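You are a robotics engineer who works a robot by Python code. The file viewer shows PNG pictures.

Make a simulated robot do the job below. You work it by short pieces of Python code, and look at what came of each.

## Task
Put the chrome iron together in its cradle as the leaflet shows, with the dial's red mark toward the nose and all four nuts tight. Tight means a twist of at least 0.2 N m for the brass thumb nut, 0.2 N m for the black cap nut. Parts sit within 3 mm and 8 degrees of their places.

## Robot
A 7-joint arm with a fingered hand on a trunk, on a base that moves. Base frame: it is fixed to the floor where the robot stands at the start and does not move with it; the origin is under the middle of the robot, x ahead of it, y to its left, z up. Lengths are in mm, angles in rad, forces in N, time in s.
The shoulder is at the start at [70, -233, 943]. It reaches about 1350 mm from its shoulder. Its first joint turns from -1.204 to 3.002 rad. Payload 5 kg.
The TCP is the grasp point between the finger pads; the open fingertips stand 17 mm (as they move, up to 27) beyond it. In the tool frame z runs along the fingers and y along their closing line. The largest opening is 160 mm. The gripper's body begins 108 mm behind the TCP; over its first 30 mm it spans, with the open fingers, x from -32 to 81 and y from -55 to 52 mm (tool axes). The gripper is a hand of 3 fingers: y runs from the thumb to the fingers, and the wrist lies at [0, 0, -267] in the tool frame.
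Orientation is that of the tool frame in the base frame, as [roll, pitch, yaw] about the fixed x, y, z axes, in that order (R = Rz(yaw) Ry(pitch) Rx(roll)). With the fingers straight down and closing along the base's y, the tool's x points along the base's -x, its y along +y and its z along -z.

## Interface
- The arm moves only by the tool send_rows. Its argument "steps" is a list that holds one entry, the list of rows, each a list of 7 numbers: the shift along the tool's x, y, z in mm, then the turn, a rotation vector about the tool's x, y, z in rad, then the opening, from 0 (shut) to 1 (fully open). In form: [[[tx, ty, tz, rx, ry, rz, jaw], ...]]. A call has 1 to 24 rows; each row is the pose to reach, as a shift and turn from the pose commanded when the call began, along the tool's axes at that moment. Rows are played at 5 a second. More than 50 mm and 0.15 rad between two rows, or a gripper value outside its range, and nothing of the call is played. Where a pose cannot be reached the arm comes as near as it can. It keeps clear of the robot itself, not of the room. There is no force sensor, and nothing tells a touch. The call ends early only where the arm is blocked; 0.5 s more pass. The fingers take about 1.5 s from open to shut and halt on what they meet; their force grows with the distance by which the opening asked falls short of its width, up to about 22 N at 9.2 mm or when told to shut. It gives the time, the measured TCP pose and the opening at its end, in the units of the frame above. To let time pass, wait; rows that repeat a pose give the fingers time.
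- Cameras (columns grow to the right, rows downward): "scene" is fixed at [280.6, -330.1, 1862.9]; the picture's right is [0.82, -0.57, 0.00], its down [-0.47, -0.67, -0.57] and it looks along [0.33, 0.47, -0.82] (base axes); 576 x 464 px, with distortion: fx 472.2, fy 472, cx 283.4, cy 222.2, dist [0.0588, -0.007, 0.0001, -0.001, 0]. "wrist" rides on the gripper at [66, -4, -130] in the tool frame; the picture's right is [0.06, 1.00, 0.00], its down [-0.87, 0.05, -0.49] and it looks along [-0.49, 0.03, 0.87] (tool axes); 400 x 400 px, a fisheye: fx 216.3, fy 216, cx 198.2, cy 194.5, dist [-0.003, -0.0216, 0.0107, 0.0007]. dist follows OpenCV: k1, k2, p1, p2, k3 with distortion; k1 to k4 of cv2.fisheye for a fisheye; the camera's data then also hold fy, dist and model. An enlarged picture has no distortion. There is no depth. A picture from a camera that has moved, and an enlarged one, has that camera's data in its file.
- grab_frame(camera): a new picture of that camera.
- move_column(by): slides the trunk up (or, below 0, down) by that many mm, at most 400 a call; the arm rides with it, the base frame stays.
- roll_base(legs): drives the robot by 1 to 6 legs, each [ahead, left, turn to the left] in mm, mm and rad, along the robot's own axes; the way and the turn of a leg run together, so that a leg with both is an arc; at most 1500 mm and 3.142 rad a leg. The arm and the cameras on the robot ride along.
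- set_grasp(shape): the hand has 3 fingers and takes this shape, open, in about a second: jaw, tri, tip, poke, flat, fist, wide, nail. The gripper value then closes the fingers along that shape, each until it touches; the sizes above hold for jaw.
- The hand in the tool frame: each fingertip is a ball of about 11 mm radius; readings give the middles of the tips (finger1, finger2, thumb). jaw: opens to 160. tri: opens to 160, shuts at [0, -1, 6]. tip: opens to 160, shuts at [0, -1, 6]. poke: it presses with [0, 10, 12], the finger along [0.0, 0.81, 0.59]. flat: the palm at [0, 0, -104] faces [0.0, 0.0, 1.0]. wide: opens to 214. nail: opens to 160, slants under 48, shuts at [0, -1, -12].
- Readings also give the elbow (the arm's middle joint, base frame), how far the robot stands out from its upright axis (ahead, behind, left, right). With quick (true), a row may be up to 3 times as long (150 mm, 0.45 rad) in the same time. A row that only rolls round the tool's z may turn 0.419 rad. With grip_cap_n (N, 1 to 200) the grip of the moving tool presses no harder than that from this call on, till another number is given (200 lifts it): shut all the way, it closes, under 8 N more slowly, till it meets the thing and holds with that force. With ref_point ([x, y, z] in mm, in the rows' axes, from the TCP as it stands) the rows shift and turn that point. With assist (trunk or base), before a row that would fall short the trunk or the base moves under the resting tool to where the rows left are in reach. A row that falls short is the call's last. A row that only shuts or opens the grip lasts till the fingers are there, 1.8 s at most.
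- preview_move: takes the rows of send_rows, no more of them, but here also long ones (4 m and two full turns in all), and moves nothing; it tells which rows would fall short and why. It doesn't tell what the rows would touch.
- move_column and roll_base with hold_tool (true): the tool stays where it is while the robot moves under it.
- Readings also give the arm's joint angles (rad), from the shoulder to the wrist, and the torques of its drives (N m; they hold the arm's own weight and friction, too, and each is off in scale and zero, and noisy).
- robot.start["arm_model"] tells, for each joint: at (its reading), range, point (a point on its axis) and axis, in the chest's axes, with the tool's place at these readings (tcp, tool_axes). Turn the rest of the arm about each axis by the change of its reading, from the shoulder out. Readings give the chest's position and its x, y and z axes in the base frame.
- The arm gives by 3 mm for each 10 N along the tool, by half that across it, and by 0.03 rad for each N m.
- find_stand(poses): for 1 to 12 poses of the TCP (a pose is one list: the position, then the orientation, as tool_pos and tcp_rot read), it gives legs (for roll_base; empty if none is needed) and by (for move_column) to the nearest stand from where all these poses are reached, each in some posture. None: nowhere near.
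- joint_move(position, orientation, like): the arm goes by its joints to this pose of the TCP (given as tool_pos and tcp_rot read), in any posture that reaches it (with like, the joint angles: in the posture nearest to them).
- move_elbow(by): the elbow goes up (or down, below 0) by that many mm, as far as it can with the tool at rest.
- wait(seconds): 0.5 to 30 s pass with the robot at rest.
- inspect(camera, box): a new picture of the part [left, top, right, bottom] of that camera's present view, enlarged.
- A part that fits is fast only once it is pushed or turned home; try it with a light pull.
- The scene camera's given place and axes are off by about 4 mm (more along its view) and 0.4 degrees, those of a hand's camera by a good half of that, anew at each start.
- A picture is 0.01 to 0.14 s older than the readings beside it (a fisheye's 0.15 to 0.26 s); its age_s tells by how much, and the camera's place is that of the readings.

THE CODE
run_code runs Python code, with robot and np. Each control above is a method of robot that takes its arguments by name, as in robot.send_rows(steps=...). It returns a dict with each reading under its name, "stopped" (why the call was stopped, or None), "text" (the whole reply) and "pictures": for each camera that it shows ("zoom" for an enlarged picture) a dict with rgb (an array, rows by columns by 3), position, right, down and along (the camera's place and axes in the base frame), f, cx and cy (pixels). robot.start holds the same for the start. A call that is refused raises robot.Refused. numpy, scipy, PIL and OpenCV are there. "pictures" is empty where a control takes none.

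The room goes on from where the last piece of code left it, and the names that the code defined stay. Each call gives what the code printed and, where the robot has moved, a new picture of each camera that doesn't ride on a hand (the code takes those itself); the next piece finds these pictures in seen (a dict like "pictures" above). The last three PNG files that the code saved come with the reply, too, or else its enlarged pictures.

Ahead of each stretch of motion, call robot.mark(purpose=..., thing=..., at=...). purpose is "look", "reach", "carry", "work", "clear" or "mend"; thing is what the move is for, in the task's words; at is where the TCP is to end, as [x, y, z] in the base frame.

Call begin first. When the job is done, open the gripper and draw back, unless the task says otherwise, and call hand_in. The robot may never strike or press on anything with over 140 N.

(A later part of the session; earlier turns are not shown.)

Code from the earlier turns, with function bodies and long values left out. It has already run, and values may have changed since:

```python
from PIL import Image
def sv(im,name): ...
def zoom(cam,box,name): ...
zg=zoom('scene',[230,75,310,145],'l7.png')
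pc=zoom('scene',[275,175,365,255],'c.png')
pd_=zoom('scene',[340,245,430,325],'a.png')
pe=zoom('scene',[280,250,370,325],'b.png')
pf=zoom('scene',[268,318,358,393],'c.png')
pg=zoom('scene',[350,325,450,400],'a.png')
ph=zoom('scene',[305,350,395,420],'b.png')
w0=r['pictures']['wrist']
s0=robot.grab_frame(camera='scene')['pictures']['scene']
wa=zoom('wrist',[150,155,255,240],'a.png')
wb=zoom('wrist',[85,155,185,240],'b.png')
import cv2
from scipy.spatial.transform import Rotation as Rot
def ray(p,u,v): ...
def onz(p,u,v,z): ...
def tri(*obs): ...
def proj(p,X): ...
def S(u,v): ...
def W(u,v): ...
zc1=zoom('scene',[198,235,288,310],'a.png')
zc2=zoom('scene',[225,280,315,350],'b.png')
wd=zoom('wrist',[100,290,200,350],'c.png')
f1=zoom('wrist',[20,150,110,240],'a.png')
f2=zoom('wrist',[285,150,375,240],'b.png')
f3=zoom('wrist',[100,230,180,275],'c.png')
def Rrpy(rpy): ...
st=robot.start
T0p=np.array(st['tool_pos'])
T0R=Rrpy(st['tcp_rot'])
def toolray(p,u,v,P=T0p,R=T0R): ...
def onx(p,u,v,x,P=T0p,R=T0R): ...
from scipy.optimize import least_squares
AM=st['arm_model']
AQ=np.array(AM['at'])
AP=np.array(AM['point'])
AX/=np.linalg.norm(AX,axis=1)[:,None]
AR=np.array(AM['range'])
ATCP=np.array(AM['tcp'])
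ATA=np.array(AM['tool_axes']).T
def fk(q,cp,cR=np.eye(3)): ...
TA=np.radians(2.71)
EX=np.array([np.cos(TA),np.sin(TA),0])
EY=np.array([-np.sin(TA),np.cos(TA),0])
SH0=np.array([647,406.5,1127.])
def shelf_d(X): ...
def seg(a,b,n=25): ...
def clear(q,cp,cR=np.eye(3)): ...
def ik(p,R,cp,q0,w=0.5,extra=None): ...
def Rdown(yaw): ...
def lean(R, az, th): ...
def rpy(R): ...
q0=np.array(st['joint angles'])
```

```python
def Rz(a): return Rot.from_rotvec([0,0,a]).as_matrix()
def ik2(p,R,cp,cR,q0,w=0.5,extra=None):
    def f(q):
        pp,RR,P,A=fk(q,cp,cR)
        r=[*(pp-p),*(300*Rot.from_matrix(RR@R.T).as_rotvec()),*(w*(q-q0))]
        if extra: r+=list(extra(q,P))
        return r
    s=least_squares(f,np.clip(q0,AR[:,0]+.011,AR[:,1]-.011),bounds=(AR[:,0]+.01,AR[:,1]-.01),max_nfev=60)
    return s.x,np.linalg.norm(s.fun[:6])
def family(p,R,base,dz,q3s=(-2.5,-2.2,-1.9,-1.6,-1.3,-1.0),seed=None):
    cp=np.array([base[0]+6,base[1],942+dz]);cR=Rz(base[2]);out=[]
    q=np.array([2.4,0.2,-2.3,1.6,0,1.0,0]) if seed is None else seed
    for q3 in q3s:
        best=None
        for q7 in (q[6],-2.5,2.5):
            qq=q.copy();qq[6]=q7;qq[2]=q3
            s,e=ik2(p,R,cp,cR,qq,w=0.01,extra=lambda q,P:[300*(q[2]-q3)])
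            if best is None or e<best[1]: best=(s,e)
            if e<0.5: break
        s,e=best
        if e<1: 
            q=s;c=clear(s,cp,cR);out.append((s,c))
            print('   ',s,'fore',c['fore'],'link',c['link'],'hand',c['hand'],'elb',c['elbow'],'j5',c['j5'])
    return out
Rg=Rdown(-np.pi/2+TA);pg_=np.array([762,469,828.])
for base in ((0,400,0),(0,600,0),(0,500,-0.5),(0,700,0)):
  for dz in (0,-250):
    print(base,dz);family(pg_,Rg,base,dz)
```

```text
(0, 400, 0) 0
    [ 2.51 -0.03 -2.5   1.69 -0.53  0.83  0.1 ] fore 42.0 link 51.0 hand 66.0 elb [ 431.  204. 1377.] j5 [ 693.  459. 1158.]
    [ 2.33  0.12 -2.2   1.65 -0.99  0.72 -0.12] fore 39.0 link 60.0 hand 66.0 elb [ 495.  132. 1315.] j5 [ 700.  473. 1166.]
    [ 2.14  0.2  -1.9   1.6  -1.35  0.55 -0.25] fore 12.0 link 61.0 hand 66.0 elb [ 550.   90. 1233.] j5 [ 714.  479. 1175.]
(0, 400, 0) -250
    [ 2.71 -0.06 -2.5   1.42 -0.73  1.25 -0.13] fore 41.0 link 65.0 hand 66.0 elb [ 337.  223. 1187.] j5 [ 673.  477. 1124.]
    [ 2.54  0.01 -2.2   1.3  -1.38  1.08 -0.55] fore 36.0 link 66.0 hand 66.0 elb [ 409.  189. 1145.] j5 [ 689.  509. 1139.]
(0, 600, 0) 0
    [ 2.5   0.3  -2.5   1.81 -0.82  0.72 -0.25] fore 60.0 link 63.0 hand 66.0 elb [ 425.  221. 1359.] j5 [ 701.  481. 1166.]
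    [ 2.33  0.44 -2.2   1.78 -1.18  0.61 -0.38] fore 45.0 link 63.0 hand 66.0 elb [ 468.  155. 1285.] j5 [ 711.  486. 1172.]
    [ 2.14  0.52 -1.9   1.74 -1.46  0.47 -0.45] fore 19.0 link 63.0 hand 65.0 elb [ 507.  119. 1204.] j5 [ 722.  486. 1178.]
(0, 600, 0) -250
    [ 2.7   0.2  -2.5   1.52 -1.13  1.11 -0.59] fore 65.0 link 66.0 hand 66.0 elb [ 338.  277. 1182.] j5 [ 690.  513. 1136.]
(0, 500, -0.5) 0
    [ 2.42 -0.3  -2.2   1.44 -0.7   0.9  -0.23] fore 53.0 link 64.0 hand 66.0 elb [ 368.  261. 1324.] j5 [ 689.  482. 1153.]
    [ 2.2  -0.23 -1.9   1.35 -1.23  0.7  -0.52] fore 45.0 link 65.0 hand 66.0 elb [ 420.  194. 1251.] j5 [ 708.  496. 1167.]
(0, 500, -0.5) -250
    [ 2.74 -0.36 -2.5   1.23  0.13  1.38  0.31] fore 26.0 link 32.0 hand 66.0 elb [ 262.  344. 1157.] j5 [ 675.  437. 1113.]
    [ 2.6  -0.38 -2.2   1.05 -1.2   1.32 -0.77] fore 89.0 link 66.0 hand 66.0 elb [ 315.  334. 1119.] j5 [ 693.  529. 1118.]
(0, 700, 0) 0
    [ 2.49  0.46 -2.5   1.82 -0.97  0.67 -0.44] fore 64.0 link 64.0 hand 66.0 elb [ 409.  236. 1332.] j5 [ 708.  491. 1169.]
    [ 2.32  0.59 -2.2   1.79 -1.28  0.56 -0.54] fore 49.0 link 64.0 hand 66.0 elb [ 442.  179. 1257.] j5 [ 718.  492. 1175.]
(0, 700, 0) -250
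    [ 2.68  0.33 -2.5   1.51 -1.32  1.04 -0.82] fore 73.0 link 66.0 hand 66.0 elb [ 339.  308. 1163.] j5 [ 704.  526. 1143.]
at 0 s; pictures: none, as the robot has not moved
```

```python
for th in (45,55,65):
  Rg=lean(Rdown(TA),np.pi+TA,np.radians(th))
  for dz in (0,-200):
    print('th',th,'dz',dz,'pick');family(np.array([762,442,885.]),Rg,(0,0,0),dz)
    print('  place');family(np.array([523,152,892.]),Rg,(0,0,0),dz)
print('micaA')
for dz in (0,-250): family(np.array([635,466,828.]),Rdown(-np.pi/2+TA),(0,0,0),dz)
print('cradle')
for dz in (0,-250): family(np.array([523,160,840.]),Rdown(-np.pi/2+TA),(0,0,0),dz)
```

```text
th 45 dz 0 pick
  place
    [ 2.82 -0.1  -1.9   2.36 -0.97  0.05 -0.77] fore 393.0 link 328.0 hand 262.0 elb [ 263. -144. 1465.] j5 [ 266.  136. 1145.]
th 45 dz -200 pick
  place
    [ 2.73  0.14 -1.6   2.13 -1.35  0.31 -1.15] fore 395.0 link 328.0 hand 262.0 elb [ 298. -275. 1257.] j5 [ 253.  127. 1125.]
th 55 dz 0 pick
    [ 1.33 -0.32 -1.3   1.52  0.75 -2.    2.16] fore 203.0 link 139.0 hand 135.0 elb [583. -20. 829.] j5 [537. 384. 957.]
    [ 1.12 -0.38 -1.    1.56 -0.13 -1.94  2.7 ] fore 169.0 link 139.0 hand 135.0 elb [541.   7. 740.] j5 [554. 353. 988.]
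  place
    [ 2.89 -0.21 -1.9   2.42 -1.02 -0.08 -0.61] fore 429.0 link 364.0 hand 270.0 elb [ 218.  -79. 1465.] j5 [ 230.  145. 1102.]
th 55 dz -200 pick
  place
    [ 2.77  0.1  -1.6   2.22 -1.39  0.17 -1.04] fore 415.0 link 364.0 hand 270.0 elb [ 280. -252. 1266.] j5 [ 221.  130. 1087.]
th 65 dz 0 pick
    [ 1.29 -0.28 -1.3   1.61  0.3  -1.89  2.58] fore 220.0 link 182.0 hand 173.0 elb [587. -45. 807.] j5 [531. 355. 942.]
  place
th 65 dz -200 pick
  place
    [ 2.79  0.04 -1.6   2.29 -1.46  0.02 -0.91] fore 428.0 link 397.0 hand 272.0 elb [ 267. -218. 1271.] j5 [ 196.  135. 1043.]
micaA
cradle
    [ 2.93 -0.26 -2.5   2.07  0.1   0.75  0.71] fore 186.0 link 137.0 hand 137.0 elb [ 218.  -66. 1461.] j5 [ 476.  116. 1176.]
    [ 2.68 -0.03 -2.2   2.06 -0.47  0.72  0.52] fore 192.0 link 137.0 hand 137.0 elb [ 340. -186. 1436.] j5 [ 471.  126. 1177.]
    [ 2.42  0.1  -1.9   2.04 -0.95  0.65  0.39] fore 191.0 link 137.0 hand 137.0 elb [ 455. -252. 1357.] j5 [ 472.  136. 1182.]
    [ 2.14  0.14 -1.6   2.01 -1.36  0.53  0.3 ] fore 169.0 link 137.0 hand 137.0 elb [ 547. -273. 1246.] j5 [ 478.  144. 1188.]
    [ 2.94  0.03 -2.2   1.8  -0.52  1.2   0.39] fore 217.0 link 137.0 hand 137.0 elb [ 210. -220. 1239.] j5 [ 443.  123. 1141.]
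    [ 2.72  0.1  -1.9   1.75 -1.12  1.09  0.09] fore 219.0 link 137.0 hand 137.0 elb [ 313. -255. 1202.] j5 [ 440.  148. 1150.]
at 0 s; pictures: none, as the robot has not moved
```

```python
print('element',[onz(pd_,*q,816) for q in [(205,169),(299,176),(213,253),(393,335),(77,172),(206,58),(487,413),(135,149),(185,107)]])
print('pplate',[onz(pe,*q,813) for q in [(201,142),(300,156),(195,231),(372,329),(95,180),(260,60),(453,418),(292,243),(335,289)]])
print('cover',[tri((pc,*a),(f3,*b))[0] for a,b in [((160,137),(301,194)),((212,104),(304,222)),((222,156),(269.5,208)),((268,201),(229.5,208)),((319,253),(184,207)),((371,304),(140,206))]])
print('thermo',[onz(pf,*q,820) for q in [(242,90),(300,130)]])
print('socket',[onz(pf,*q,830) for q in [(126,213),(166,183)]],'lamp',onz(pf,241,330,830),'dial',onz(pf,470,322,822))
print('handle',[onz(pg,*q,860) for q in [(79,113),(326,280)]],'block',[onz(pg,*q,820) for q in [(423,186),(500,167)]])
print('caps',[onz(ph,*q,825) for q in [(108,316),(424,314)]])
Nz=-np.pi/2+TA
KEY={'solepick':([762,442,885.],lean(Rdown(TA),np.pi+TA,np.radians(55))),
'soleplace':([523,152,892.],lean(Rdown(TA),np.pi+TA,np.radians(55))),
'micaA':([635,466,828.],Rdown(Nz)),
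'cradle':([523,160,840.],Rdown(Nz)),
'cradle_t':([523,160,840.],lean(Rdown(Nz),Nz,np.radians(30))),
'elem':([775,20,828.],lean(Rdown(Nz+.2),Nz+.2,np.radians(30))),
'micaB':([657,265,828.],lean(Rdown(Nz),Nz,np.radians(30))),
'cover':([775,230,835.],lean(Rdown(Nz),Nz,np.radians(33))),
'block':([790,-220,828.],Rdown(Nz)),
'nutA':([518,526,828.],Rdown(Nz))}
for base in ((0,400,0),(-120,400,0)):
  for dz in (-100,-300):
    print('=====',base,dz)
    for k,(p,R) in KEY.items():
        print(k);family(np.array(p),R,base,dz,q3s=(-2.5,-2.1,-1.7,-1.3))
```

```text
82  0.05] fore 97.0 link 67.0 hand 69.0 elb [ 403.   89. 1293.] j5 [ 567.  459. 1159.]
cradle
    [ 2.95  0.61 -2.5   2.26 -0.99  0.83 -0.24] fore 204.0 link 137.0 hand 137.0 elb [ 195. -138. 1301.] j5 [ 455.  173. 1171.]
    [ 2.68  0.79 -2.1   2.25 -1.37  0.77 -0.28] fore 200.0 link 137.0 hand 137.0 elb [ 278. -208. 1210.] j5 [ 459.  175. 1174.]
cradle_t
    [ 2.92  1.04 -2.5   2.25 -0.85  0.87 -0.22] fore 206.0 link 147.0 hand 147.0 elb [ 170. -305. 1134.] j5 [ 460.    7. 1131.]
    [ 2.63  1.15 -2.1   2.24 -1.1   0.84 -0.26] fore 203.0 link 147.0 hand 147.0 elb [ 217. -332. 1061.] j5 [ 462.    8. 1135.]
    [ 2.32  1.19 -1.7   2.24 -1.28  0.81 -0.29] fore 201.0 link 147.0 hand 147.0 elb [ 257. -340. 1006.] j5 [ 465.    8. 1137.]
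    [ 2.    1.17 -1.3   2.23 -1.45  0.78 -0.3 ] fore 199.0 link 147.0 hand 147.0 elb [ 298. -338.  956.] j5 [ 467.    7. 1139.]
elem
    [ 2.48  0.76 -2.5   1.48 -1.17  1.13 -1.15] fore 0.0 link 0.0 hand 69.0 elb [ 358. -203. 1159.] j5 [ 762.  -72. 1133.]
micaB
    [ 2.68  0.71 -2.5   2.04 -0.49  0.82 -0.07] fore 66.0 link 50.0 hand 68.0 elb [ 296. -181. 1226.] j5 [ 596.  101. 1117.]
    [ 2.44  0.85 -2.1   2.02 -0.88  0.76 -0.19] fore 60.0 link 45.0 hand 68.0 elb [ 344. -234. 1132.] j5 [ 601.  106. 1124.]
    [ 2.16  0.9  -1.7   2.   -1.17  0.69 -0.27] fore 54.0 link 40.0 hand 68.0 elb [ 391. -251. 1048.] j5 [ 607.  107. 1130.]
    [ 1.87  0.88 -1.3   1.97 -1.44  0.6  -0.32] fore 47.0 link 35.0 hand 68.0 elb [ 438. -244.  966.] j5 [ 614.  105. 1135.]
cover
    [ 2.54  0.66 -2.5   1.75 -0.49  0.95 -0.21] fore 2.0 link 13.0 hand 68.0 elb [ 358. -160. 1203.] j5 [ 708.   65. 1114.]
    [ 2.32  0.78 -2.1   1.72 -0.94  0.86 -0.42] fore 1.0 link 1.0 hand 68.0 elb [ 395. -205. 1118.] j5 [ 717.   73. 1126.]
    [ 2.07  0.82 -1.7   1.67 -1.27  0.73 -0.55] fore 0.0 link 0.0 hand 68.0 elb [ 435. -220. 1036.] j5 [ 729.   72. 1135.]
block
nutA
    [ 2.72  0.11 -2.1   2.04 -0.66  0.86  0.41] fore 212.0 link 179.0 hand 179.0 elb [ 321.  138. 1348.] j5 [ 454.  495. 1157.]
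    [ 2.38  0.21 -1.7   2.   -1.23  0.73  0.26] fore 192.0 link 179.0 hand 179.0 elb [ 462.   89. 1244.] j5 [ 458.  507. 1165.]
===== (0, 400, 0) -300
solepick
    [ 2.82  0.26 -2.1   1.91 -1.02  0.12 -1.55] fore 193.0 link 139.0 hand 135.0 elb [ 267.   56. 1160.] j5 [ 461.  428. 1083.]
    [ 2.52  0.35 -1.7   1.87 -1.41 -0.04 -1.65] fore 182.0 link 139.0 hand 135.0 elb [ 392.    9. 1080.] j5 [ 469.  428. 1095.]
soleplace
micaA
    [ 2.95 -0.   -2.5   1.66 -0.43  1.3   0.17] fore 108.0 link 68.0 hand 69.0 elb [ 212.  191. 1188.] j5 [ 547.  446. 1120.]
    [ 2.71  0.12 -2.1   1.56 -1.32  1.13 -0.35] fore 124.0 link 69.0 hand 69.0 elb [ 324.  133. 1146.] j5 [ 554.  491. 1135.]
cradle
cradle_t
    [ 2.85  0.96 -2.1   1.96 -1.27  1.15 -0.38] fore 215.0 link 147.0 hand 147.0 elb [ 192. -274.  973.] j5 [ 449.   31. 1120.]
elem
    [ 2.43  0.74 -2.5   1.16  1.38  1.98  1.31] fore 158.0 link 69.0 hand 69.0 elb [ 376. -196.  950.] j5 [ 799. -166.  985.]
micaB
    [ 2.87  0.61 -2.5   1.81 -0.47  1.17  0.01] fore 91.0 link 63.0 hand 68.0 elb [ 229. -135. 1092.] j5 [ 578.  108. 1091.]
    [ 2.65  0.72 -2.1   1.77 -1.01  1.08 -0.26] fore 79.0 link 56.0 hand 68.0 elb [ 298. -181. 1025.] j5 [ 583.  124. 1108.]
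    [ 2.4   0.77 -1.7   1.72 -1.39  0.95 -0.4 ] fore 67.0 link 49.0 hand 68.0 elb [ 369. -196.  957.] j5 [ 593.  127. 1122.]
cover
    [ 2.7   0.55 -2.5   1.53 -0.52  1.26 -0.16] fore 36.0 link 36.0 hand 68.0 elb [ 311. -109. 1073.] j5 [ 694.   77. 1091.]
    [ 2.5   0.63 -2.1   1.44 -1.2   1.13 -0.59] fore 9.0 link 9.0 hand 68.0 elb [ 372. -136. 1013.] j5 [ 710.  100. 1118.]
block
nutA
    [ 2.9   0.1  -2.1   1.77 -0.86  1.23  0.15] fore 239.0 link 179.0 hand 179.0 elb [ 225.  140. 1184.] j5 [ 431.  509. 1126.]
===== (-120, 400, 0) -100
solepick
    [ 2.7   0.01 -2.5   1.92 -0.6  -0.12 -1.41] fore 177.0 link 139.0 hand 135.0 elb [ 221.  183. 1338.] j5 [ 473.  430. 1101.]
    [ 2.43  0.25 -2.1   1.89 -1.03 -0.26 -1.58] fore 166.0 link 139.0 hand 135.0 elb [ 327.   58. 1250.] j5 [ 483.  429. 1110.]
    [ 2.14  0.35 -1.7   1.86 -1.38 -0.42 -1.69] fore 153.0 link 136.0 hand 135.0 elb [ 412.    7. 1129.] j5 [ 496.  425. 1119.]
soleplace
micaA
    [ 2.62 -0.02 -2.5   1.64 -0.54  0.99  0.07] fore 103.0 link 67.0 hand 69.0 elb [ 260.  202. 1314.] j5 [ 557.  457. 1146.]
    [ 2.39  0.14 -2.1   1.56 -1.19  0.81 -0.25] fore 107.0 link 69.0 hand 69.0 elb [ 351.  123. 1240.] j5 [ 568.  480. 1159.]
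cradle
    [ 2.77  0.53 -2.5   2.01 -1.04  0.81 -0.4 ] fore 200.0 link 137.0 hand 137.0 elb [ 163.  -97. 1294.] j5 [ 459.  183. 1172.]
    [ 2.52  0.7  -2.1   1.98 -1.44  0.69 -0.48] fore 191.0 link 137.0 hand 137.0 elb [ 232. -168. 1199.] j5 [ 469.  185. 1179.]
cradle_t
    [ 2.74  0.88 -2.5   2.01 -0.76  0.9  -0.32] fore 205.0 link 147.0 hand 147.0 elb [ 130. -251. 1176.] j5 [ 460.   14. 1134.]
    [ 2.48  1.   -2.1   1.99 -1.09  0.83 -0.42] fore 199.0 link 147.0 hand 147.0 elb [ 172. -288. 1093.] j5 [ 467.   16. 1140.]
    [ 2.19  1.04 -1.7   1.97 -1.34  0.75 -0.48] fore 193.0 link 147.0 hand 147.0 elb [ 213. -299. 1023.] j5 [ 473.   15. 1145.]
elem
micaB
    [ 2.54  0.59 -2.5   1.76 -0.46  0.92 -0.16] fore 72.0 link 52.0 hand 68.0 elb [ 252. -125. 1221.] j5 [ 591.  110. 1115.]
    [ 2.32  0.71 -2.1   1.72 -0.93  0.82 -0.37] fore 61.0 link 44.0 hand 68.0 elb [ 293. -177. 1133.] j5 [ 599.  118. 1127.]
    [ 2.07  0.76 -1.7   1.68 -1.27  0.7  -0.5 ] fore 50.0 link 36.0 hand 68.0 elb [ 335. -194. 1047.] j5 [ 611.  118. 1136.]
cover
    [ 2.38  0.52 -2.5   1.43 -0.45  1.08 -0.27] fore 13.0 link 19.0 hand 68.0 elb [ 318.  -92. 1185.] j5 [ 702.   76. 1108.]
    [ 2.2   0.6  -2.1   1.35 -1.03  0.96 -0.63] fore 0.0 link 0.0 hand 68.0 elb [ 353. -125. 1113.] j5 [ 719.   91. 1129.]
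    [ 2.    0.63 -1.7   1.27 -1.41  0.76 -0.83] fore 0.0 link 0.0 hand 68.0 elb [ 389. -134. 1037.] j5 [ 738.   86. 1142.]
block
nutA
    [ 2.8  -0.11 -2.5   1.84 -0.2   0.96  0.43] fore 215.0 link 179.0 hand 179.0 elb [ 167.  250. 1357.] j5 [ 450.  491. 1149.]
    [ 2.54  0.09 -2.1   1.8  -0.92  0.85  0.11] fore 226.0 link 179.0 hand 179.0 elb [ 286.  147. 1297.] j5 [ 448.  515. 1157.]
    [ 2.24  0.17 -1.7   1.74 -1.45  0.65 -0.06] fore 204.0 link 179.0 hand 179.0 elb [ 395.  106. 1187.] j5 [ 461.  527. 1170.]
===== (-120, 400, 0) -300
solepick
    [ 2.87  0.03 -2.5   1.71 -0.59  0.23 -1.53] fore 199.0 link 139.0 hand 135.0 elb [ 132.  172. 1177.] j5 [ 457.  427. 1073.]
    [ 2.64  0.23 -2.1   1.67 -1.02  0.07 -1.74] fore 189.0 link 139.0 hand 135.0 elb [ 236.   70. 1120.] j5 [ 463.  429. 1087.]
    [ 2.38  0.31 -1.7   1.62 -1.36 -0.14 -1.87] fore 175.0 link 139.0 hand 135.0 elb [ 334.   28. 1034.] j5 [ 475.  424. 1102.]
soleplace
micaA
    [ 2.73 -0.08 -2.5   1.34 -0.88  1.34 -0.29] fore 130.0 link 69.0 hand 69.0 elb [ 204.  235. 1142.] j5 [ 546.  488. 1116.]
cradle
    [ 2.9   0.38 -2.5   1.69 -1.39  1.11 -0.81] fore 194.0 link 137.0 hand 137.0 elb [ 111.  -22. 1149.] j5 [ 462.  218. 1148.]
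cradle_t
    [ 2.91  0.72 -2.5   1.76 -0.86  1.23 -0.37] fore 219.0 link 147.0 hand 147.0 elb [  85. -185. 1062.] j5 [ 446.   35. 1114.]
    [ 2.68  0.82 -2.1   1.71 -1.34  1.11 -0.59] fore 205.0 link 147.0 hand 147.0 elb [ 153. -222.  998.] j5 [ 459.   43. 1131.]
elem
    [ 2.28  0.58 -2.5   0.8   0.97  1.96  0.82] fore 144.0 link 69.0 hand 69.0 elb [ 340. -123.  933.] j5 [ 759. -160.  996.]
micaB
    [ 2.7   0.49 -2.5   1.54 -0.49  1.24 -0.11] fore 92.0 link 63.0 hand 68.0 elb [ 199.  -78. 1087.] j5 [ 575.  121. 1091.]
    [ 2.5   0.57 -2.1   1.45 -1.17  1.11 -0.53] fore 70.0 link 51.0 hand 68.0 elb [ 261. -110. 1025.] j5 [ 590.  145. 1117.]
cover
    [ 2.51  0.4  -2.5   1.17 -0.6   1.39 -0.32] fore 38.0 link 38.0 hand 68.0 elb [ 290.  -33. 1048.] j5 [ 693.   96. 1089.]
block
nutA
    [ 2.93 -0.08 -2.5   1.6  -0.25  1.32  0.35] fore 229.0 link 179.0 hand 179.0 elb [ 100.  235. 1182.] j5 [ 434.  490. 1118.]
    [ 2.71  0.02 -2.1   1.48 -1.27  1.17 -0.3 ] fore 256.0 link 179.0 hand 179.0 elb [ 207.  188. 1145.] j5 [ 434.  548. 1131.]
at 0 s; pictures: none, as the robot has not moved
```

```python
print('element',np.array([onz(pd_,*q,816) for q in [(205,169),(299,176),(213,253),(393,335),(77,172),(206,58),(487,413),(135,149),(185,107)]])[:,:2].round(1).tolist())
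print('pplate',np.array([onz(pe,*q,813) for q in [(201,142),(300,156),(195,231),(372,329),(95,180),(260,60),(453,418),(292,243),(335,289)]])[:,:2].round(1).tolist())
print('cover',np.array([tri((pc,*a),(f3,*b))[0] for a,b in [((160,137),(301,194)),((212,104),(304,222)),((222,156),(269.5,208)),((268,201),(229.5,208)),((319,253),(184,207)),((371,304),(140,206))]]).round(1).tolist())
print('thermo',[onz(pf,*q,820) for q in [(242,90),(300,130)]])
print('socket',[onz(pf,*q,830) for q in [(126,213),(166,183)]],'lamp',onz(pf,241,330,830),'dial',onz(pf,470,322,822))
print('handle',[onz(pg,*q,860) for q in [(79,113),(326,280)]],'block',[onz(pg,*q,820) for q in [(423,186),(500,167)]])
print('caps',[onz(ph,*q,825) for q in [(108,316),(424,314)]])
print('floor things',[onz(*W(*q),0).round() for q in [(500,3),(700,45),(830,105),(880,140),(882,458),(912,342),(62,290),(150,340),(220,335),(547,306),(248,316)]])
print('bed top?',[onz(*W(*q),400).round() for q in [(560,3),(700,45),(850,108)]])
print('base rim',[onz(*W(*q),200).round() for q in [(330,238),(450,130),(420,200),(245,205)]])
import time
def best_post(p,R,base,dzs=(0,-150,-300),verbose=False):
    best=None
    for dz in dzs:
        cp=np.array([base[0]+6,base[1],942+dz]);cR=Rz(base[2]);q=np.array([2.5,0.3,-2.3,1.7,-.5,1.0,0])
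        for q3 in (-2.45,-2.1,-1.7):
            qq=q.copy();qq[2]=q3
            s,e=ik2(p,R,cp,cR,qq,w=0.01,extra=lambda q,P:[300*(q[2]-q3)])
            if e>1: continue
            q=s
            m=np.minimum(s-AR[:,0],AR[:,1]-s)[[0,1,3,4,5]].min()
            c=clear(s,cp,cR);cl=min(c['fore'],c['link'])
            sc=min(m,0.3)*100+min(cl,90)
            if best is None or sc>best[0]: best=(sc,dz,s,round(m,2),cl,c['elbow'])
    return best
KEY={'solepick':([762,442,885.],lean(Rdown(TA),np.pi+TA,np.radians(52))),
'soleplace':([523,152,892.],lean(Rdown(TA),np.pi+TA,np.radians(52))),
'micaA':([635,466,828.],Rdown(Nz)),
'cradle':([523,160,840.],Rdown(Nz)),
'cradle_t':([523,160,840.],lean(Rdown(Nz),Nz,np.radians(38))),
'elem':([775,20,828.],lean(Rdown(Nz+.2),Nz+.2,np.radians(38))),
'micaB':([657,265,828.],lean(Rdown(Nz),Nz,np.radians(33))),
'cover':([775,230,835.],lean(Rdown(Nz),Nz,np.radians(40))),
'block':([790,-220,828.],Rdown(Nz)),
'nutA':([518,526,828.],Rdown(Nz))}
t=time.time()
for base in ((0,420,-0.5),(0,300,-0.5),(-100,250,-0.3)):
    print('=====',base)
    for k,(p,R) in KEY.items():
        b=best_post(np.array(p),R,base);print(k,None if b is None else b[1:])
print(time.time()-t)
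```

```text
element [[784.4, 10.1], [815.5, -15.9], [760.5, -22.6], [797.0, -94.5], [737.9, 40.8], [821.6, 52.3], [804.6, -142.3], [765.9, 35.0], [797.5, 38.6]]
pplate [[665.4, 99.3], [694.6, 71.0], [639.2, 68.3], [670.5, -5.7], [619.7, 110.0], [708.7, 116.1], [672.6, -52.7], [667.8, 41.8], [669.3, 16.2]]
cover [[760.9, 288.7, 845.0], [792.6, 290.3, 845.0], [778.0, 262.8, 845.2], [780.4, 230.1, 844.5], [781.7, 193.3, 844.4], [783.6, 157.7, 843.9]]
thermo [array([559.74, -20.62, 820.  ]), array([568.08, -45.34, 820.  ])]
socket [array([495.28, -36.93, 830.  ]), array([513.54, -36.17, 830.  ])] lamp [504.15 -94.45 830.  ] dial [ 574.14 -136.94  822.  ]
handle [array([ 640.61, -121.73,  860.  ]), array([ 673.31, -221.76,  860.  ])] block [array([ 745.06, -212.23,  820.  ]), array([ 774.96, -223.96,  820.  ])]
caps [array([ 500.42, -157.94,  825.  ]), array([ 586.45, -217.36,  825.  ])]
floor things [array([-378.,  370.,    0.]), array([-343.,  882.,    0.]), array([-287., 1289.,   -0.]), array([-243., 1483.,   -0.]), array([ 778., 1779.,    0.]), array([ 355., 1758.,    0.]), array([ 341., -990.,    0.]), array([ 537., -624.,    0.]), array([ 533., -367.,    0.]), array([437., 542.,   0.]), array([ 481., -271.,    0.])]
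bed top? [array([-222.,  481.,  400.]), array([-186.,  742.,  400.]), array([-159., 1083.,  400.])]
base rim [array([264.,  36., 200.]), array([ 22., 289., 200.]), array([181., 234., 200.]), array([ 173., -172.,  200.])]
===== (0, 420, -0.5)
solepick (0, array([ 2.19, -0.09, -1.7 ,  1.93, -1.13, -0.4 , -1.61]), np.float64(0.32), np.float64(123.0), array([ 396.,   38., 1260.]))
soleplace (-300, array([ 2.72,  0.67, -1.7 ,  2.2 , -1.05,  0.25, -1.88]), np.float64(0.25), np.float64(353.0), array([ -32., -192., 1063.]))
micaA (0, array([ 2.21, -0.19, -1.7 ,  1.65, -1.25,  0.6 , -0.22]), np.float64(0.21), np.float64(67.0), array([ 409.,   97., 1262.]))
cradle (0, array([ 2.48,  0.29, -2.1 ,  2.1 , -0.93,  0.64, -0.33]), np.float64(0.41), np.float64(137.0), array([ 199.,  -99., 1364.]))
cradle_t (0, array([ 2.47,  0.49, -2.45,  2.07, -0.14,  0.83, -0.22]), np.float64(0.44), np.float64(156.0), array([ 131., -194., 1321.]))
elem (-300, array([ 2.1 ,  0.22, -2.1 ,  0.8 ,  0.8 ,  1.95,  0.68]), np.float64(0.06), np.float64(98.0), array([ 337., -133.,  909.]))
micaB (-300, array([ 2.66,  0.15, -2.45,  1.54,  0.52,  1.23,  0.54]), np.float64(0.31), np.float64(75.0), array([ 176.,   -7., 1124.]))
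cover (-300, array([ 2.36,  0.06, -2.45,  1.08,  1.09,  1.35,  1.04]), np.float64(0.38), np.float64(88.0), array([ 314.,  -26., 1021.]))
block (0, array([ 2.12,  0.15, -2.45,  0.96, -1.25,  0.88, -1.41]), np.float64(0.22), np.float64(41.0), array([ 355., -107., 1211.]))
nutA (-150, array([ 2.63, -0.15, -1.7 ,  1.77, -0.92,  0.94,  0.06]), np.float64(0.25), np.float64(179.0), array([ 251.,  157., 1270.]))
===== (0, 300, -0.5)
solepick (-300, array([ 2.7 , -0.2 , -1.7 ,  1.52, -0.97,  0.22, -1.67]), np.float64(0.2), np.float64(125.0), array([ 230.,   79., 1133.]))
soleplace (-300, array([ 2.82,  0.48, -1.7 ,  2.19, -0.97,  0.26, -1.65]), np.float64(0.14), np.float64(353.0), array([  -9., -213., 1132.]))
micaA (-150, array([ 2.51, -0.37, -1.7 ,  1.36, -1.22,  0.95, -0.27]), np.float64(0.03), np.float64(69.0), array([ 335.,  126., 1202.]))
cradle (0, array([ 2.58,  0.09, -2.1 ,  2.09, -0.69,  0.68, -0.07]), np.float64(0.38), np.float64(137.0), array([ 221., -102., 1410.]))
cradle_t (0, array([ 2.52,  0.29, -2.45,  2.13,  0.1 ,  0.68,  0.01]), np.float64(0.38), np.float64(156.0), array([ 185., -222., 1370.]))
elem (-150, array([ 2.29,  0.15, -2.45,  1.25,  0.32,  1.42,  0.04]), np.float64(0.55), np.float64(98.0), array([ 313., -199., 1139.]))
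micaB (-300, array([ 2.57,  0.14, -2.1 ,  1.56, -0.02,  1.17,  0.31]), np.float64(0.39), np.float64(73.0), array([ 211., -129., 1105.]))
cover (-300, array([ 2.43, -0.06, -2.45,  1.13,  1.02,  1.21,  1.02]), np.float64(0.34), np.float64(88.0), array([ 320.,  -73., 1049.]))
block (0, array([ 2.23,  0.11, -2.45,  1.22, -1.04,  0.87, -1.07]), np.float64(0.42), np.float64(59.0), array([ 342., -190., 1263.]))
nutA (-150, array([ 2.74, -0.33, -1.7 ,  1.61, -0.75,  1.03,  0.21]), np.float64(0.08), np.float64(179.0), array([ 240.,  151., 1269.]))
===== (-100, 250, -0.3)
solepick (-150, array([ 2.32, -0.21, -1.7 ,  1.46, -1.18, -0.14, -1.72]), np.float64(0.2), np.float64(125.0), array([ 329.,   33., 1159.]))
soleplace (-300, array([ 2.7 ,  0.43, -1.7 ,  2.07, -1.16,  0.17, -1.67]), np.float64(0.26), np.float64(353.0), array([  60., -250., 1118.]))
micaA None
cradle (0, array([ 2.45,  0.15, -2.1 ,  1.94, -0.9 ,  0.68, -0.13]), np.float64(0.52), np.float64(137.0), array([ 243., -151., 1362.]))
cradle_t (0, array([ 2.46,  0.37, -2.45,  2.02, -0.01,  0.67,  0.05]), np.float64(0.49), np.float64(156.0), array([ 191., -272., 1338.]))
elem (-150, array([ 2.23,  0.21, -2.45,  1.11,  0.04,  1.44, -0.13]), np.float64(0.56), np.float64(91.0), array([ 307., -219., 1112.]))
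micaB (-300, array([ 2.59,  0.05, -2.45,  1.39,  0.48,  1.17,  0.68]), np.float64(0.37), np.float64(75.0), array([ 203.,  -93., 1108.]))
cover (-300, array([ 2.32,  0.01, -2.45,  0.96,  0.84,  1.3 ,  0.97]), np.float64(0.41), np.float64(88.0), array([ 318., -103., 1005.]))
block (0, array([ 2.15,  0.18, -2.45,  1.03, -1.22,  0.87, -1.16]), np.float64(0.25), np.float64(56.0), array([ 341., -207., 1223.]))
nutA (0, array([ 2.24, -0.38, -1.7 ,  1.45, -1.24,  0.66, -0.02]), np.float64(0.02), np.float64(179.0), array([ 357.,  120., 1254.]))
13.684813022613525
at 0 s; pictures: none, as the robot has not moved
```

```python
h1=zoom('wrist',[170,0,290,70],'a.png')
h2=zoom('wrist',[260,0,380,90],'b.png')
h3=zoom('wrist',[80,0,200,110],'c.png')
for h in (h1,h2,h3): print(h['f'],h['cx'],h['cy'])
```

```text
462.4 86.8 683.7
219.4 -70.7 470.2
349.6 362.9 544.2
at 0 s; pictures: a.png, b.png, c.png
```

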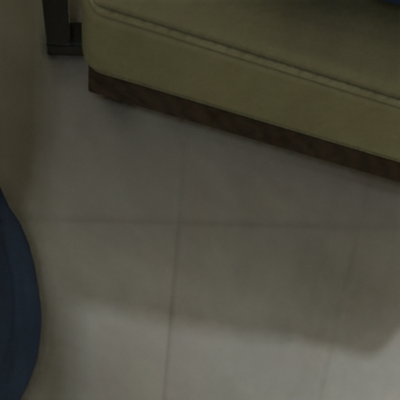

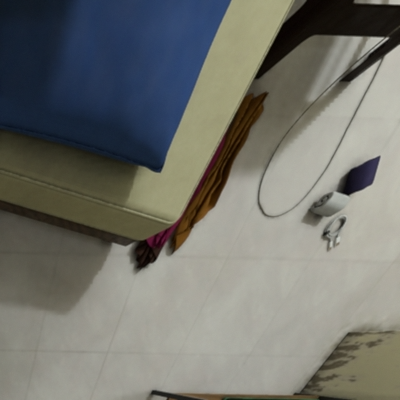

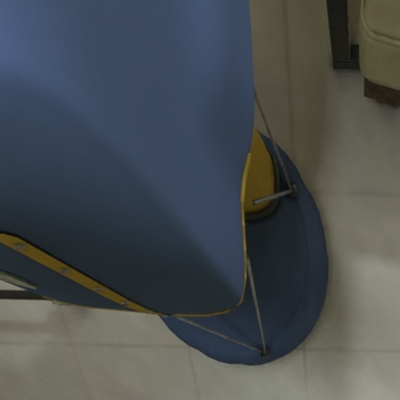

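```python
for z in (0,150,300):
    print('frame bottom',z,onz(h1,89,91,z).round(),onz(h1,399,180,z).round(),onz(h2,128,246,z).round())
for z in (300,400,500,600):
    print('mattress top',z,onz(h1,92,3,z).round(),onz(h1,399,100,z).round(),onz(h2,175,222,z).round())
for z in (200,300,400):
    print('mattress bottom',z,onz(h1,86,62,z).round(),onz(h1,399,163,z).round(),onz(h2,138,241,z).round())
print('tiles',onz(h1,178,223,0).round(),onz(h1,358,228,0).round(),onz(h1,185,130,0).round())
print('leg',onz(h1,47,54,0).round(),onz(h1,83,54,0).round())
for z in (50,150,250): print('base rim',z,[onz(h3,*q,z).round()[:2].tolist() for q in [(258,130),(310,195),(328,265),(305,340),(250,365),(190,345)]])
```

```text
frame bottom 0 [-381.  365.    0.] [-296. 1034.    0.] [-264. 1287.    0.]
frame bottom 150 [-318.  368.  150.] [-243.  965.  150.] [-214. 1190.  150.]
frame bottom 300 [-255.  371.  300.] [-189.  896.  300.] [-163. 1094.  300.]
mattress top 300 [-342.  370.  300.] [-277.  861.  300.] [-233. 1227.  300.]
mattress top 400 [-292.  372.  400.] [-233.  818.  400.] [-193. 1151.  400.]
mattress top 500 [-243.  375.  500.] [-189.  776.  500.] [-153. 1074.  500.]
mattress top 600 [-193.  377.  600.] [-145.  733.  600.] [-114.  998.  600.]
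mattress bottom 200 [-329.  362.  200.] [-246.  934.  200.] [-213. 1190.  200.]
mattress bottom 300 [-285.  365.  300.] [-209.  889.  300.] [-178. 1123.  300.]
mattress bottom 400 [-240.  368.  400.] [-171.  843.  400.] [-144. 1057.  400.]
tiles [-199.  574.    0.] [-217.  973.   -0.] [-340.  565.    0.]
leg [-424.  280.    0.] [-428.  350.    0.]
base rim 50 [[-283.0, 89.0], [-165.0, 225.0], [-12.0, 277.0], [189.0, 204.0], [275.0, 16.0], [228.0, -178.0]]
base rim 150 [[-247.0, 112.0], [-138.0, 237.0], [4.0, 286.0], [190.0, 219.0], [269.0, 44.0], [226.0, -135.0]]
base rim 250 [[-211.0, 135.0], [-110.0, 250.0], [20.0, 295.0], [191.0, 233.0], [264.0, 73.0], [224.0, -92.0]]
at 0 s; pictures: none, as the robot has not moved
```

```python
KEY['elem']=([790,-30,828.],lean(Rdown(Nz+.07),Nz+.07,np.radians(35)))
KEY['pplate']=([667,55,828.],lean(Rdown(Nz),Nz,np.radians(30)))
KEY['block']=([760,-218,828.],Rdown(Nz))
KEY['handle']=([657,-172,860.],Rdown(Nz+.3))
for base in ((70,340,-0.55),(70,420,-0.7),(60,300,-0.35)):
    print('=====',base)
    for k,(p,R) in KEY.items():
        b=best_post(np.array(p),R,base);print(k,None if b is None else (b[1],b[2],float(b[3]),float(b[4]),b[5]))
```

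```text
===== (70, 340, -0.55)
solepick (-150, array([ 2.66, -0.17, -1.7 ,  1.89, -0.92, -0.02, -1.44]), 0.24, 125.0, array([ 298.,   82., 1277.]))
soleplace (-300, array([ 2.89,  0.59, -1.7 ,  2.28, -0.93,  0.32, -1.66]), 0.07, 353.0, array([ -30., -200., 1114.]))
micaA (-150, array([ 2.61, -0.26, -1.7 ,  1.61, -0.98,  0.97, -0.06]), 0.14, 68.0, array([ 339.,  116., 1251.]))
cradle (0, array([ 2.28,  0.27, -1.7 ,  2.21, -1.18,  0.58, -0.15]), 0.28, 137.0, array([ 311., -212., 1299.]))
cradle_t (-150, array([ 2.55,  0.57, -2.1 ,  2.13, -0.25,  0.94,  0.03]), 0.38, 156.0, array([ 116., -281., 1189.]))
elem (-150, array([ 2.37,  0.23, -2.45,  1.37, -0.05,  1.35, -0.25]), 0.6, 92.0, array([ 303., -196., 1169.]))
micaB (-300, array([ 2.63,  0.22, -2.1 ,  1.7 ,  0.01,  1.15,  0.32]), 0.33, 73.0, array([ 209., -122., 1119.]))
cover (-300, array([ 2.53,  0.02, -2.45,  1.34,  0.93,  1.17,  0.88]), 0.42, 88.0, array([ 313.,  -62., 1088.]))
block (0, array([ 2.32,  0.22, -2.45,  1.46, -0.98,  0.8 , -1.02]), 0.49, 63.0, array([ 321., -201., 1300.]))
nutA (-150, array([ 2.85, -0.23, -1.7 ,  1.8 , -0.51,  1.02,  0.4 ]), 0.12, 179.0, array([ 234.,  160., 1307.]))
pplate (-300, array([ 2.7 ,  0.28, -2.45,  1.61,  0.16,  1.35,  0.14]), 0.27, 67.0, array([ 163., -145., 1124.]))
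handle (0, array([ 2.5 ,  0.32, -2.45,  1.77, -0.91,  0.76, -1.16]), 0.47, 59.0, array([ 228., -207., 1358.]))
===== (70, 420, -0.7)
solepick (-150, array([ 2.65, -0.13, -1.7 ,  1.92, -0.81, -0.04, -1.55]), 0.27, 125.0, array([ 251.,  111., 1277.]))
soleplace (-300, array([ 2.78,  0.63, -1.7 ,  2.24, -0.86,  0.3 , -1.86]), 0.19, 353.0, array([ -86., -145., 1085.]))
micaA (-150, array([ 2.63, -0.25, -1.7 ,  1.64, -0.93,  0.97, -0.16]), 0.15, 69.0, array([ 292.,  161., 1258.]))
cradle (0, array([ 2.59,  0.15, -2.1 ,  2.16, -0.71,  0.66, -0.29]), 0.35, 137.0, array([ 180.,  -42., 1410.]))
cradle_t (0, array([ 2.51,  0.32, -2.45,  2.11,  0.05,  0.84, -0.19]), 0.4, 156.0, array([ 139., -142., 1362.]))
elem (-150, array([ 2.27,  0.1 , -2.45,  1.15,  0.14,  1.5 , -0.19]), 0.5, 89.0, array([ 300., -115., 1132.]))
micaB (-300, array([ 2.59,  0.16, -2.1 ,  1.61,  0.06,  1.25,  0.23]), 0.38, 74.0, array([ 175.,  -47., 1110.]))
cover (-300, array([ 2.39,  0.06, -2.1 ,  1.29,  0.19,  1.37,  0.3 ]), 0.46, 88.0, array([ 279.,  -60., 1043.]))
block (0, array([ 2.23,  0.07, -2.45,  1.21, -1.02,  0.89, -1.22]), 0.45, 47.0, array([ 322., -110., 1265.]))
nutA (-150, array([ 2.86, -0.19, -1.7 ,  1.86, -0.48,  1.  ,  0.28]), 0.1, 179.0, array([ 186.,  207., 1316.]))
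pplate (-300, array([ 2.6 ,  0.19, -2.45,  1.45,  0.37,  1.45,  0.2 ]), 0.37, 68.0, array([ 161.,  -67., 1105.]))
handle (0, array([ 2.42,  0.19, -2.45,  1.58, -0.9 ,  0.83, -1.33]), 0.55, 53.0, array([ 220., -117., 1341.]))
===== (60, 300, -0.35)
solepick (-150, array([ 2.56, -0.11, -1.7 ,  1.88, -1.11, -0.05, -1.41]), 0.29, 125.0, array([ 372.,   44., 1254.]))
soleplace (-300, array([ 2.95,  0.6 , -1.7 ,  2.31, -1.08,  0.35, -1.55]), 0.02, 353.0, array([  43., -247., 1116.]))
micaA (-150, array([ 2.5 , -0.19, -1.7 ,  1.6 , -1.16,  0.9 , -0.05]), 0.22, 68.0, array([ 406.,   77., 1228.]))
cradle (0, array([ 2.27,  0.38, -1.7 ,  2.28, -1.22,  0.58, -0.  ]), 0.23, 137.0, array([ 377., -245., 1287.]))
cradle_t (-150, array([ 2.29,  0.78, -1.7 ,  2.21, -0.72,  0.83,  0.03]), 0.3, 156.0, array([ 225., -400., 1070.]))
elem (-300, array([ 2.54,  0.37, -2.45,  1.34, -0.28,  1.49, -0.28]), 0.43, 95.0, array([ 293., -225., 1064.]))
micaB (-300, array([ 2.64,  0.35, -2.1 ,  1.77, -0.2 ,  1.09,  0.28]), 0.32, 71.0, array([ 251., -188., 1108.]))
cover (-300, array([ 2.6 ,  0.19, -2.45,  1.5 ,  0.55,  1.14,  0.65]), 0.37, 82.0, array([ 315., -129., 1103.]))
block (0, array([ 2.37,  0.44, -2.45,  1.61, -1.08,  0.69, -0.96]), 0.38, 72.0, array([ 332., -279., 1296.]))
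nutA (-150, array([ 2.72, -0.19, -1.7 ,  1.78, -0.75,  0.98,  0.37]), 0.21, 179.0, array([ 312.,  115., 1288.]))
pplate (-300, array([ 2.6 ,  0.53, -2.1 ,  1.68, -0.85,  1.23, -0.4 ]), 0.37, 58.0, array([ 222., -276., 1063.]))
handle (0, array([ 2.55,  0.53, -2.45,  1.89, -1.06,  0.68, -1.1 ]), 0.41, 61.0, array([ 245., -292., 1338.]))
at 0 s; pictures: none, as the robot has not moved
```

```python
LAST=None
def show(r):
    global LAST
    LAST=r
    q=np.array(r['joint angles']);cp=np.array(r['chest position']);cR=np.array(r['chest axes']).T
    print('t',r['clock'],'pos',r['tool_pos'],'rot',r['tcp_rot'],'open',r['opening'],'stopped',r['stopped'])
    c=clear(q,cp,cR)
    print('  q',q,'elbow',r['elbow'],'base',r['robot x, y, heading'],'chest z',cp[2],'shelf:',float(c['fore']),float(c['link']),float(c['hand']))
    return r
robot.mark(purpose='reach',thing='soleplate',at=[762,442,885])
r=show(robot.roll_base(legs=[[74,400,0],[0,0,-0.65]]))
print(r['text'])
```

```text
t 4.1 pos [528.8, 558.1, 1259.5] rot [3.14, -0.004, 2.508] open 159.9 stopped None
  q [ 2.96 -0.25 -1.94  1.24  1.18  1.66 -2.33] elbow [190.1, 238.1, 1467.4] base [77.7, 393.2, -0.637] chest z 942.5 shelf: 305.0 305.0 225.0
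clock: 4.1
tool_pos: [528.8, 558.1, 1259.5]
tcp_rot: [3.14, -0.004, 2.508]
opening: 159.9
shape: jaw
fingertips: [[15.1, 89.4, 5.8], [-14.9, 91.0, 6.5], [0.1, -92.0, 4.8]]
joint angles: [2.957, -0.251, -1.939, 1.237, 1.175, 1.66, -2.327]
joint torques: [15.36, 29.18, 3.12, -17.64, 0.13, 0.01, -0.14]
elbow: [190.1, 238.1, 1467.4]
trunk travel left (down, up): [-333.0, 607.0]
robot x, y, heading: [77.7, 393.2, -0.637]
stands out: [403.0, 280.0, 502.0, 317.0]
chest position: [79.0, 392.8, 942.5]
chest axes: [[0.8063, -0.5915, -0.0019], [0.5915, 0.8063, 0.0001], [0.0015, -0.0012, 1.0]]
at 4 s; pictures: scene
```

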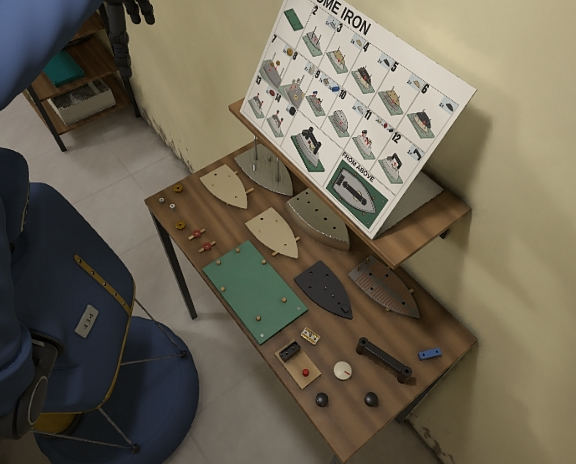

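```python
def wide(name='w.png',cam='wrist',sc=2.5):
    p=robot.grab_frame(camera=cam)['pictures'][cam]
    h,w=p['rgb'].shape[:2]
    sv(np.array(Image.fromarray(p['rgb']).resize((int(w*sc),int(h*sc)),Image.LANCZOS)),name)
    return p
w1=wide()
print({k:v for k,v in w1.items() if k!='rgb'})
P1=np.array(r['tool_pos']);R1=Rrpy(r['tcp_rot'])
print('cam in tool',R1.T@(w1['position']-P1),R1.T@w1['right']*100,R1.T@w1['down']*100,R1.T@w1['along']*100)
print('cam in tool0',T0R.T@(w0['position']-T0p),T0R.T@w0['right']*100,T0R.T@w0['down']*100,T0R.T@w0['along']*100)
hh=zoom('scene',[80,0,180,85],'a.png')
```

```text
{'position': array([ 473.4,  594.4, 1390. ]), 'right': array([0.54, 0.84, 0.  ]), 'down': array([ 0.73, -0.47,  0.49]), 'along': array([ 0.41, -0.26, -0.87]), 'f': 216.3, 'cx': 198.2, 'cy': 194.5, 'fy': 216.0, 'dist': array([-0.  , -0.02,  0.01,  0.  ]), 'model': 'fisheye', 'age_s': 0.205}
cam in tool [  66.66   -3.34 -130.24] [ 6.34 99.8  -0.03] [-87.     5.52 -49.01] [-48.9    3.13  87.17]
cam in tool0 [  67.16   -4.67 -129.06] [ 6.25 99.81 -0.25] [-86.95   5.32 -49.11] [-49.01   3.27  87.11]
at 4 s; pictures: w.png, a.png
```

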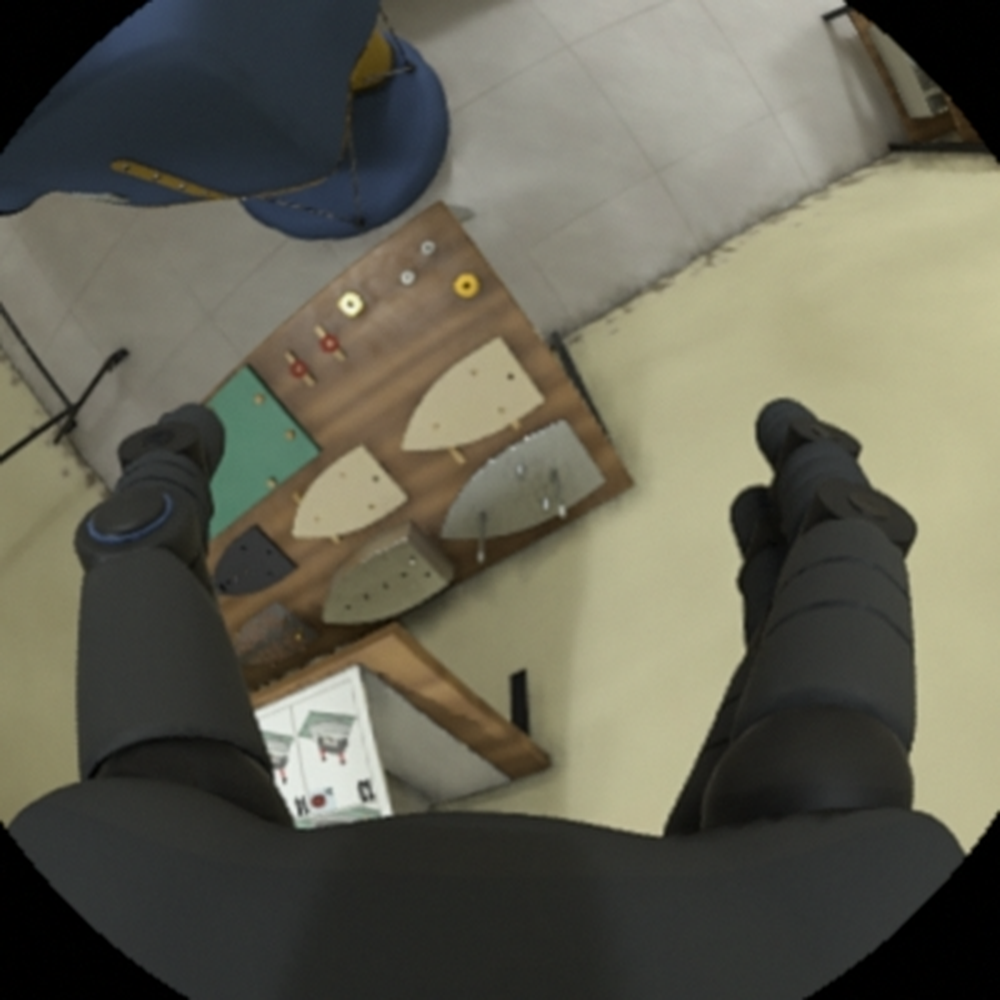

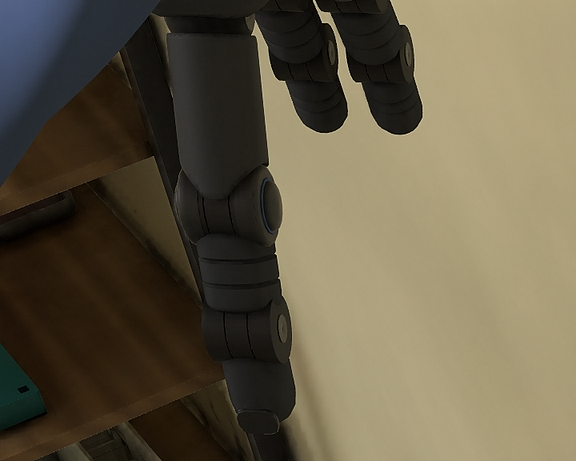

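```python
from scipy.ndimage import map_coordinates, gaussian_filter
from PIL import ImageDraw
def projN(p,X):
    X=np.asarray(X,float)-np.array(p['position'])
    x,y,z=X@np.array(p['right']),X@np.array(p['down']),X@np.array(p['along'])
    return np.stack([p['cx']+p['f']*x/z,p['cy']+p['f']*y/z],-1)
def samp(p,X,sig=0.7):
    key='_g%.1f'%sig
    if key not in p: p[key]=np.stack([gaussian_filter(p['rgb'][...,c].astype(float),sig) for c in range(3)],-1)
    uv=projN(p,X);sh=uv.shape[:-1];uv=uv.reshape(-1,2)
    return np.stack([map_coordinates(p[key][...,c],[uv[:,1],uv[:,0]],order=1,mode='nearest') for c in range(3)],-1).reshape(*sh,3)
def fitcircle(p,X,r,search=3.0,N=48,nrm=None,band=0.3,arc=None,fixr=False):
    X=np.array(X,float)
    n=np.array([0,0,1.]) if nrm is None else np.array(nrm,float)/np.linalg.norm(nrm)
    e1=np.cross([0,1,0],n);e1/=np.linalg.norm(e1);e2=np.cross(n,e1)
    an=np.linspace(0,2*np.pi,N,endpoint=False) if arc is None else np.linspace(arc[0],arc[1],N)
    D=np.cos(an)[:,None]*e1+np.sin(an)[:,None]*e2
    mmpp=np.linalg.norm(X-p['position'])/p['f']
    if search>0:
        stp=max(r*0.1,search/14);g=np.arange(-search,search+1e-6,stp);G=np.stack(np.meshgrid(g,g),-1).reshape(-1,2)
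        C=X+G[:,:1]*e1+G[:,1:]*e2;d=max(0.15*r,1.2*mmpp) if r<6 else max(0.8,1.2*mmpp)
        a=samp(p,C[:,None]+D*(r+d));b=samp(p,C[:,None]+D*(r-d))
        sc=np.sqrt(np.linalg.norm(a-b,axis=-1)).mean(1);X=C[sc.argmax()]
    rr=r
    for it in range(3):
        bw=max(min(band*r,1.5),2*mmpp);t=np.linspace(-bw,bw,41)
        I=samp(p,X+D[:,None]*(rr+t)[None,:,None]);g=np.linalg.norm(np.gradient(I,axis=1),axis=-1)
        k=g[:,1:-1].argmax(1)+1;i=np.arange(N)
        den=g[i,k-1]-2*g[i,k]+g[i,k+1];off=np.clip(0.5*(g[i,k-1]-g[i,k+1])/np.where(abs(den)<1e-9,-1e-9,den),-1,1)
        rad=rr+t[k]+off*(t[1]-t[0]);pts=np.stack([np.cos(an),np.sin(an)],1)*rad[:,None]
        f=lambda v:np.r_[np.linalg.norm(pts-v[:2],axis=1)-v[2],(100 if fixr else 0)*(v[2]-r)]
        s=least_squares(f,[0,0,rr],loss='cauchy',f_scale=0.5*mmpp)
        X=X+s.x[0]*e1+s.x[1]*e2;rr=s.x[2]
    return dict(X=X,r=rr,res=float(np.median(abs(s.fun[:-1]))/mmpp),uv=projN(p,X),ring=projN(p,X+D*rr))
FULL={'scene':s0}
def zoom_at(cam,X,mag=6,full=None):
    p=full or FULL[cam];u,v=proj(p,X);H,Wd=p['rgb'].shape[:2]
    w,h=Wd/mag,H/mag
    l=int(round(np.clip(u-w/2,0,Wd-w)));t=int(round(np.clip(v-h/2,0,H-h)))
    return robot.inspect(camera=cam,box=[l,t,int(min(Wd,l+round(w))),int(min(H,t+round(h)))])['pictures']['zoom']
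def crop(p,uv,half,rings=(),size=200,pts=(),label=None):
    u,v=uv;k=size/(2*half)
    M=np.array([[k,0,-(u-half)*k],[0,k,-(v-half)*k]])
    im=Image.fromarray(cv2.warpAffine(np.ascontiguousarray(p['rgb']).astype(np.uint8),M,(size,size),flags=cv2.INTER_CUBIC));d=ImageDraw.Draw(im)
    for R in rings:
        for a in R[::2]:
            x,y=(a[0]-(u-half))*k,(a[1]-(v-half))*k;d.point([(x,y),(x+1,y)],fill=(0,255,255))
    for a in pts:
        x,y=(a[0]-(u-half))*k,(a[1]-(v-half))*k;d.line([x-4,y,x+4,y],fill=(255,0,255));d.line([x,y-4,x,y+4],fill=(255,0,255))
    if label: d.text((2,2),label,fill=(255,255,0))
    return np.array(im)
def sheet(ims,name,cols=6):
    h,w=ims[0].shape[:2];rows=(len(ims)+cols-1)//cols;O=np.zeros((rows*h,min(cols,len(ims))*w,3),np.uint8)
    for i,m in enumerate(ims): O[i//cols*h:(i//cols+1)*h,i%cols*w:(i%cols+1)*w]=m
    sv(O,name)
FEAT={'nutA':([518.6,526.1,823.8],3),'nutB':([465.2,412.1,823.1],3),'wash1':([487.5,364.7,819.6],11),'wash2':([490.2,315.9,818.6],11),
'mA1':([630.7,511.9,820],3.7),'mA2':([660.1,483.9,819.4],3.7),'mA3':([604.7,481.2,820],3.7),'mA4':([636.3,408.2,819.1],3.7),
'mB1':([654.1,306.5,817.7],3.7),'mB2':([683.5,279,817.3],3.7),'mB3':([627.6,276,817.5],3.7),'mB4':([659.6,201.9,816.5],3.7),
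'pp1':([664.7,98.6,814.2],3.7),'pp2':([694,70.5,813.9],3.7),'pp3':([638.7,68,813.5],3.7),'pp4':([670.5,-5.7,813],3.7),
'cv1':([760.9,288.7,845],3.7),'cv2':([792.6,290.3,845],3.7),'cv3':([778,262.8,845.2],3.7),'cv4':([780.4,230.1,844.5],4.2),'cv5':([781.7,193.3,844.4],4.2),'cv6':([783.6,157.7,843.9],3.7),
'scrF':([583.4,37.4,816],4),'scrN':([473.5,32.5,816],4),
'el1':([784.4,10.1,816],3.7),'el2':([815.5,-15.9,816],3.7),'el3':([760.5,-22.6,816],3.7),'el4':([797,-94.5,816],3.7)}
OBS={}  # view -> dict(pic pose, feats)
def camdir(p,uv): 
    return np.array([(uv[0]-p['cx'])/p['f'],(uv[1]-p['cy'])/p['f']])
def observe(view,cam,names,full=None,pics=None,search=4,name=None,feat=None,mag=6):
    feat=feat or FEAT;ims=[]
    for n in names:
        X,r=feat[n][:2]
        if pics is None: z=zoom_at(cam,X,mag=mag,full=full)
        else:
            z=None
            for q in pics:
                u,v=projN(q,X)
                if 12<u<q['rgb'].shape[1]-12 and 12<v<q['rgb'].shape[0]-12: z=q;break
            if z is None: continue
        f=fitcircle(z,X,r,search=search)
        o=OBS.setdefault(view,dict(cam=cam,pos=np.array(z['position']),R=np.stack([z['right'],z['down'],z['along']],1),f={}))
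        o['f'][n]=(camdir(z,f['uv']),z['f'])
        mmpp=np.linalg.norm(np.array(X)-z['position'])/z['f']
        ims.append(crop(z,f['uv'],max(r*2,8)/mmpp,[f['ring']],size=150,label='%s r%.2f e%.2f'%(n,f['r'],f['res'])))
    if name: sheet(ims,name,7)
observe('S','scene',list(FEAT),name='a.png',search=3)
observe('w0','wrist',[n for n in FEAT if n[:2] not in('el',) and n not in('scrN','pp4')],pics=[wa,wb,f3],name='b.png',search=3)
observe('w1','wrist',[n for n in FEAT if n[:3]!='scr' and n[:2]!='el'],full=w1,name='c.png',search=8)
```

```text
at 4 s; pictures: a.png, b.png, c.png
```

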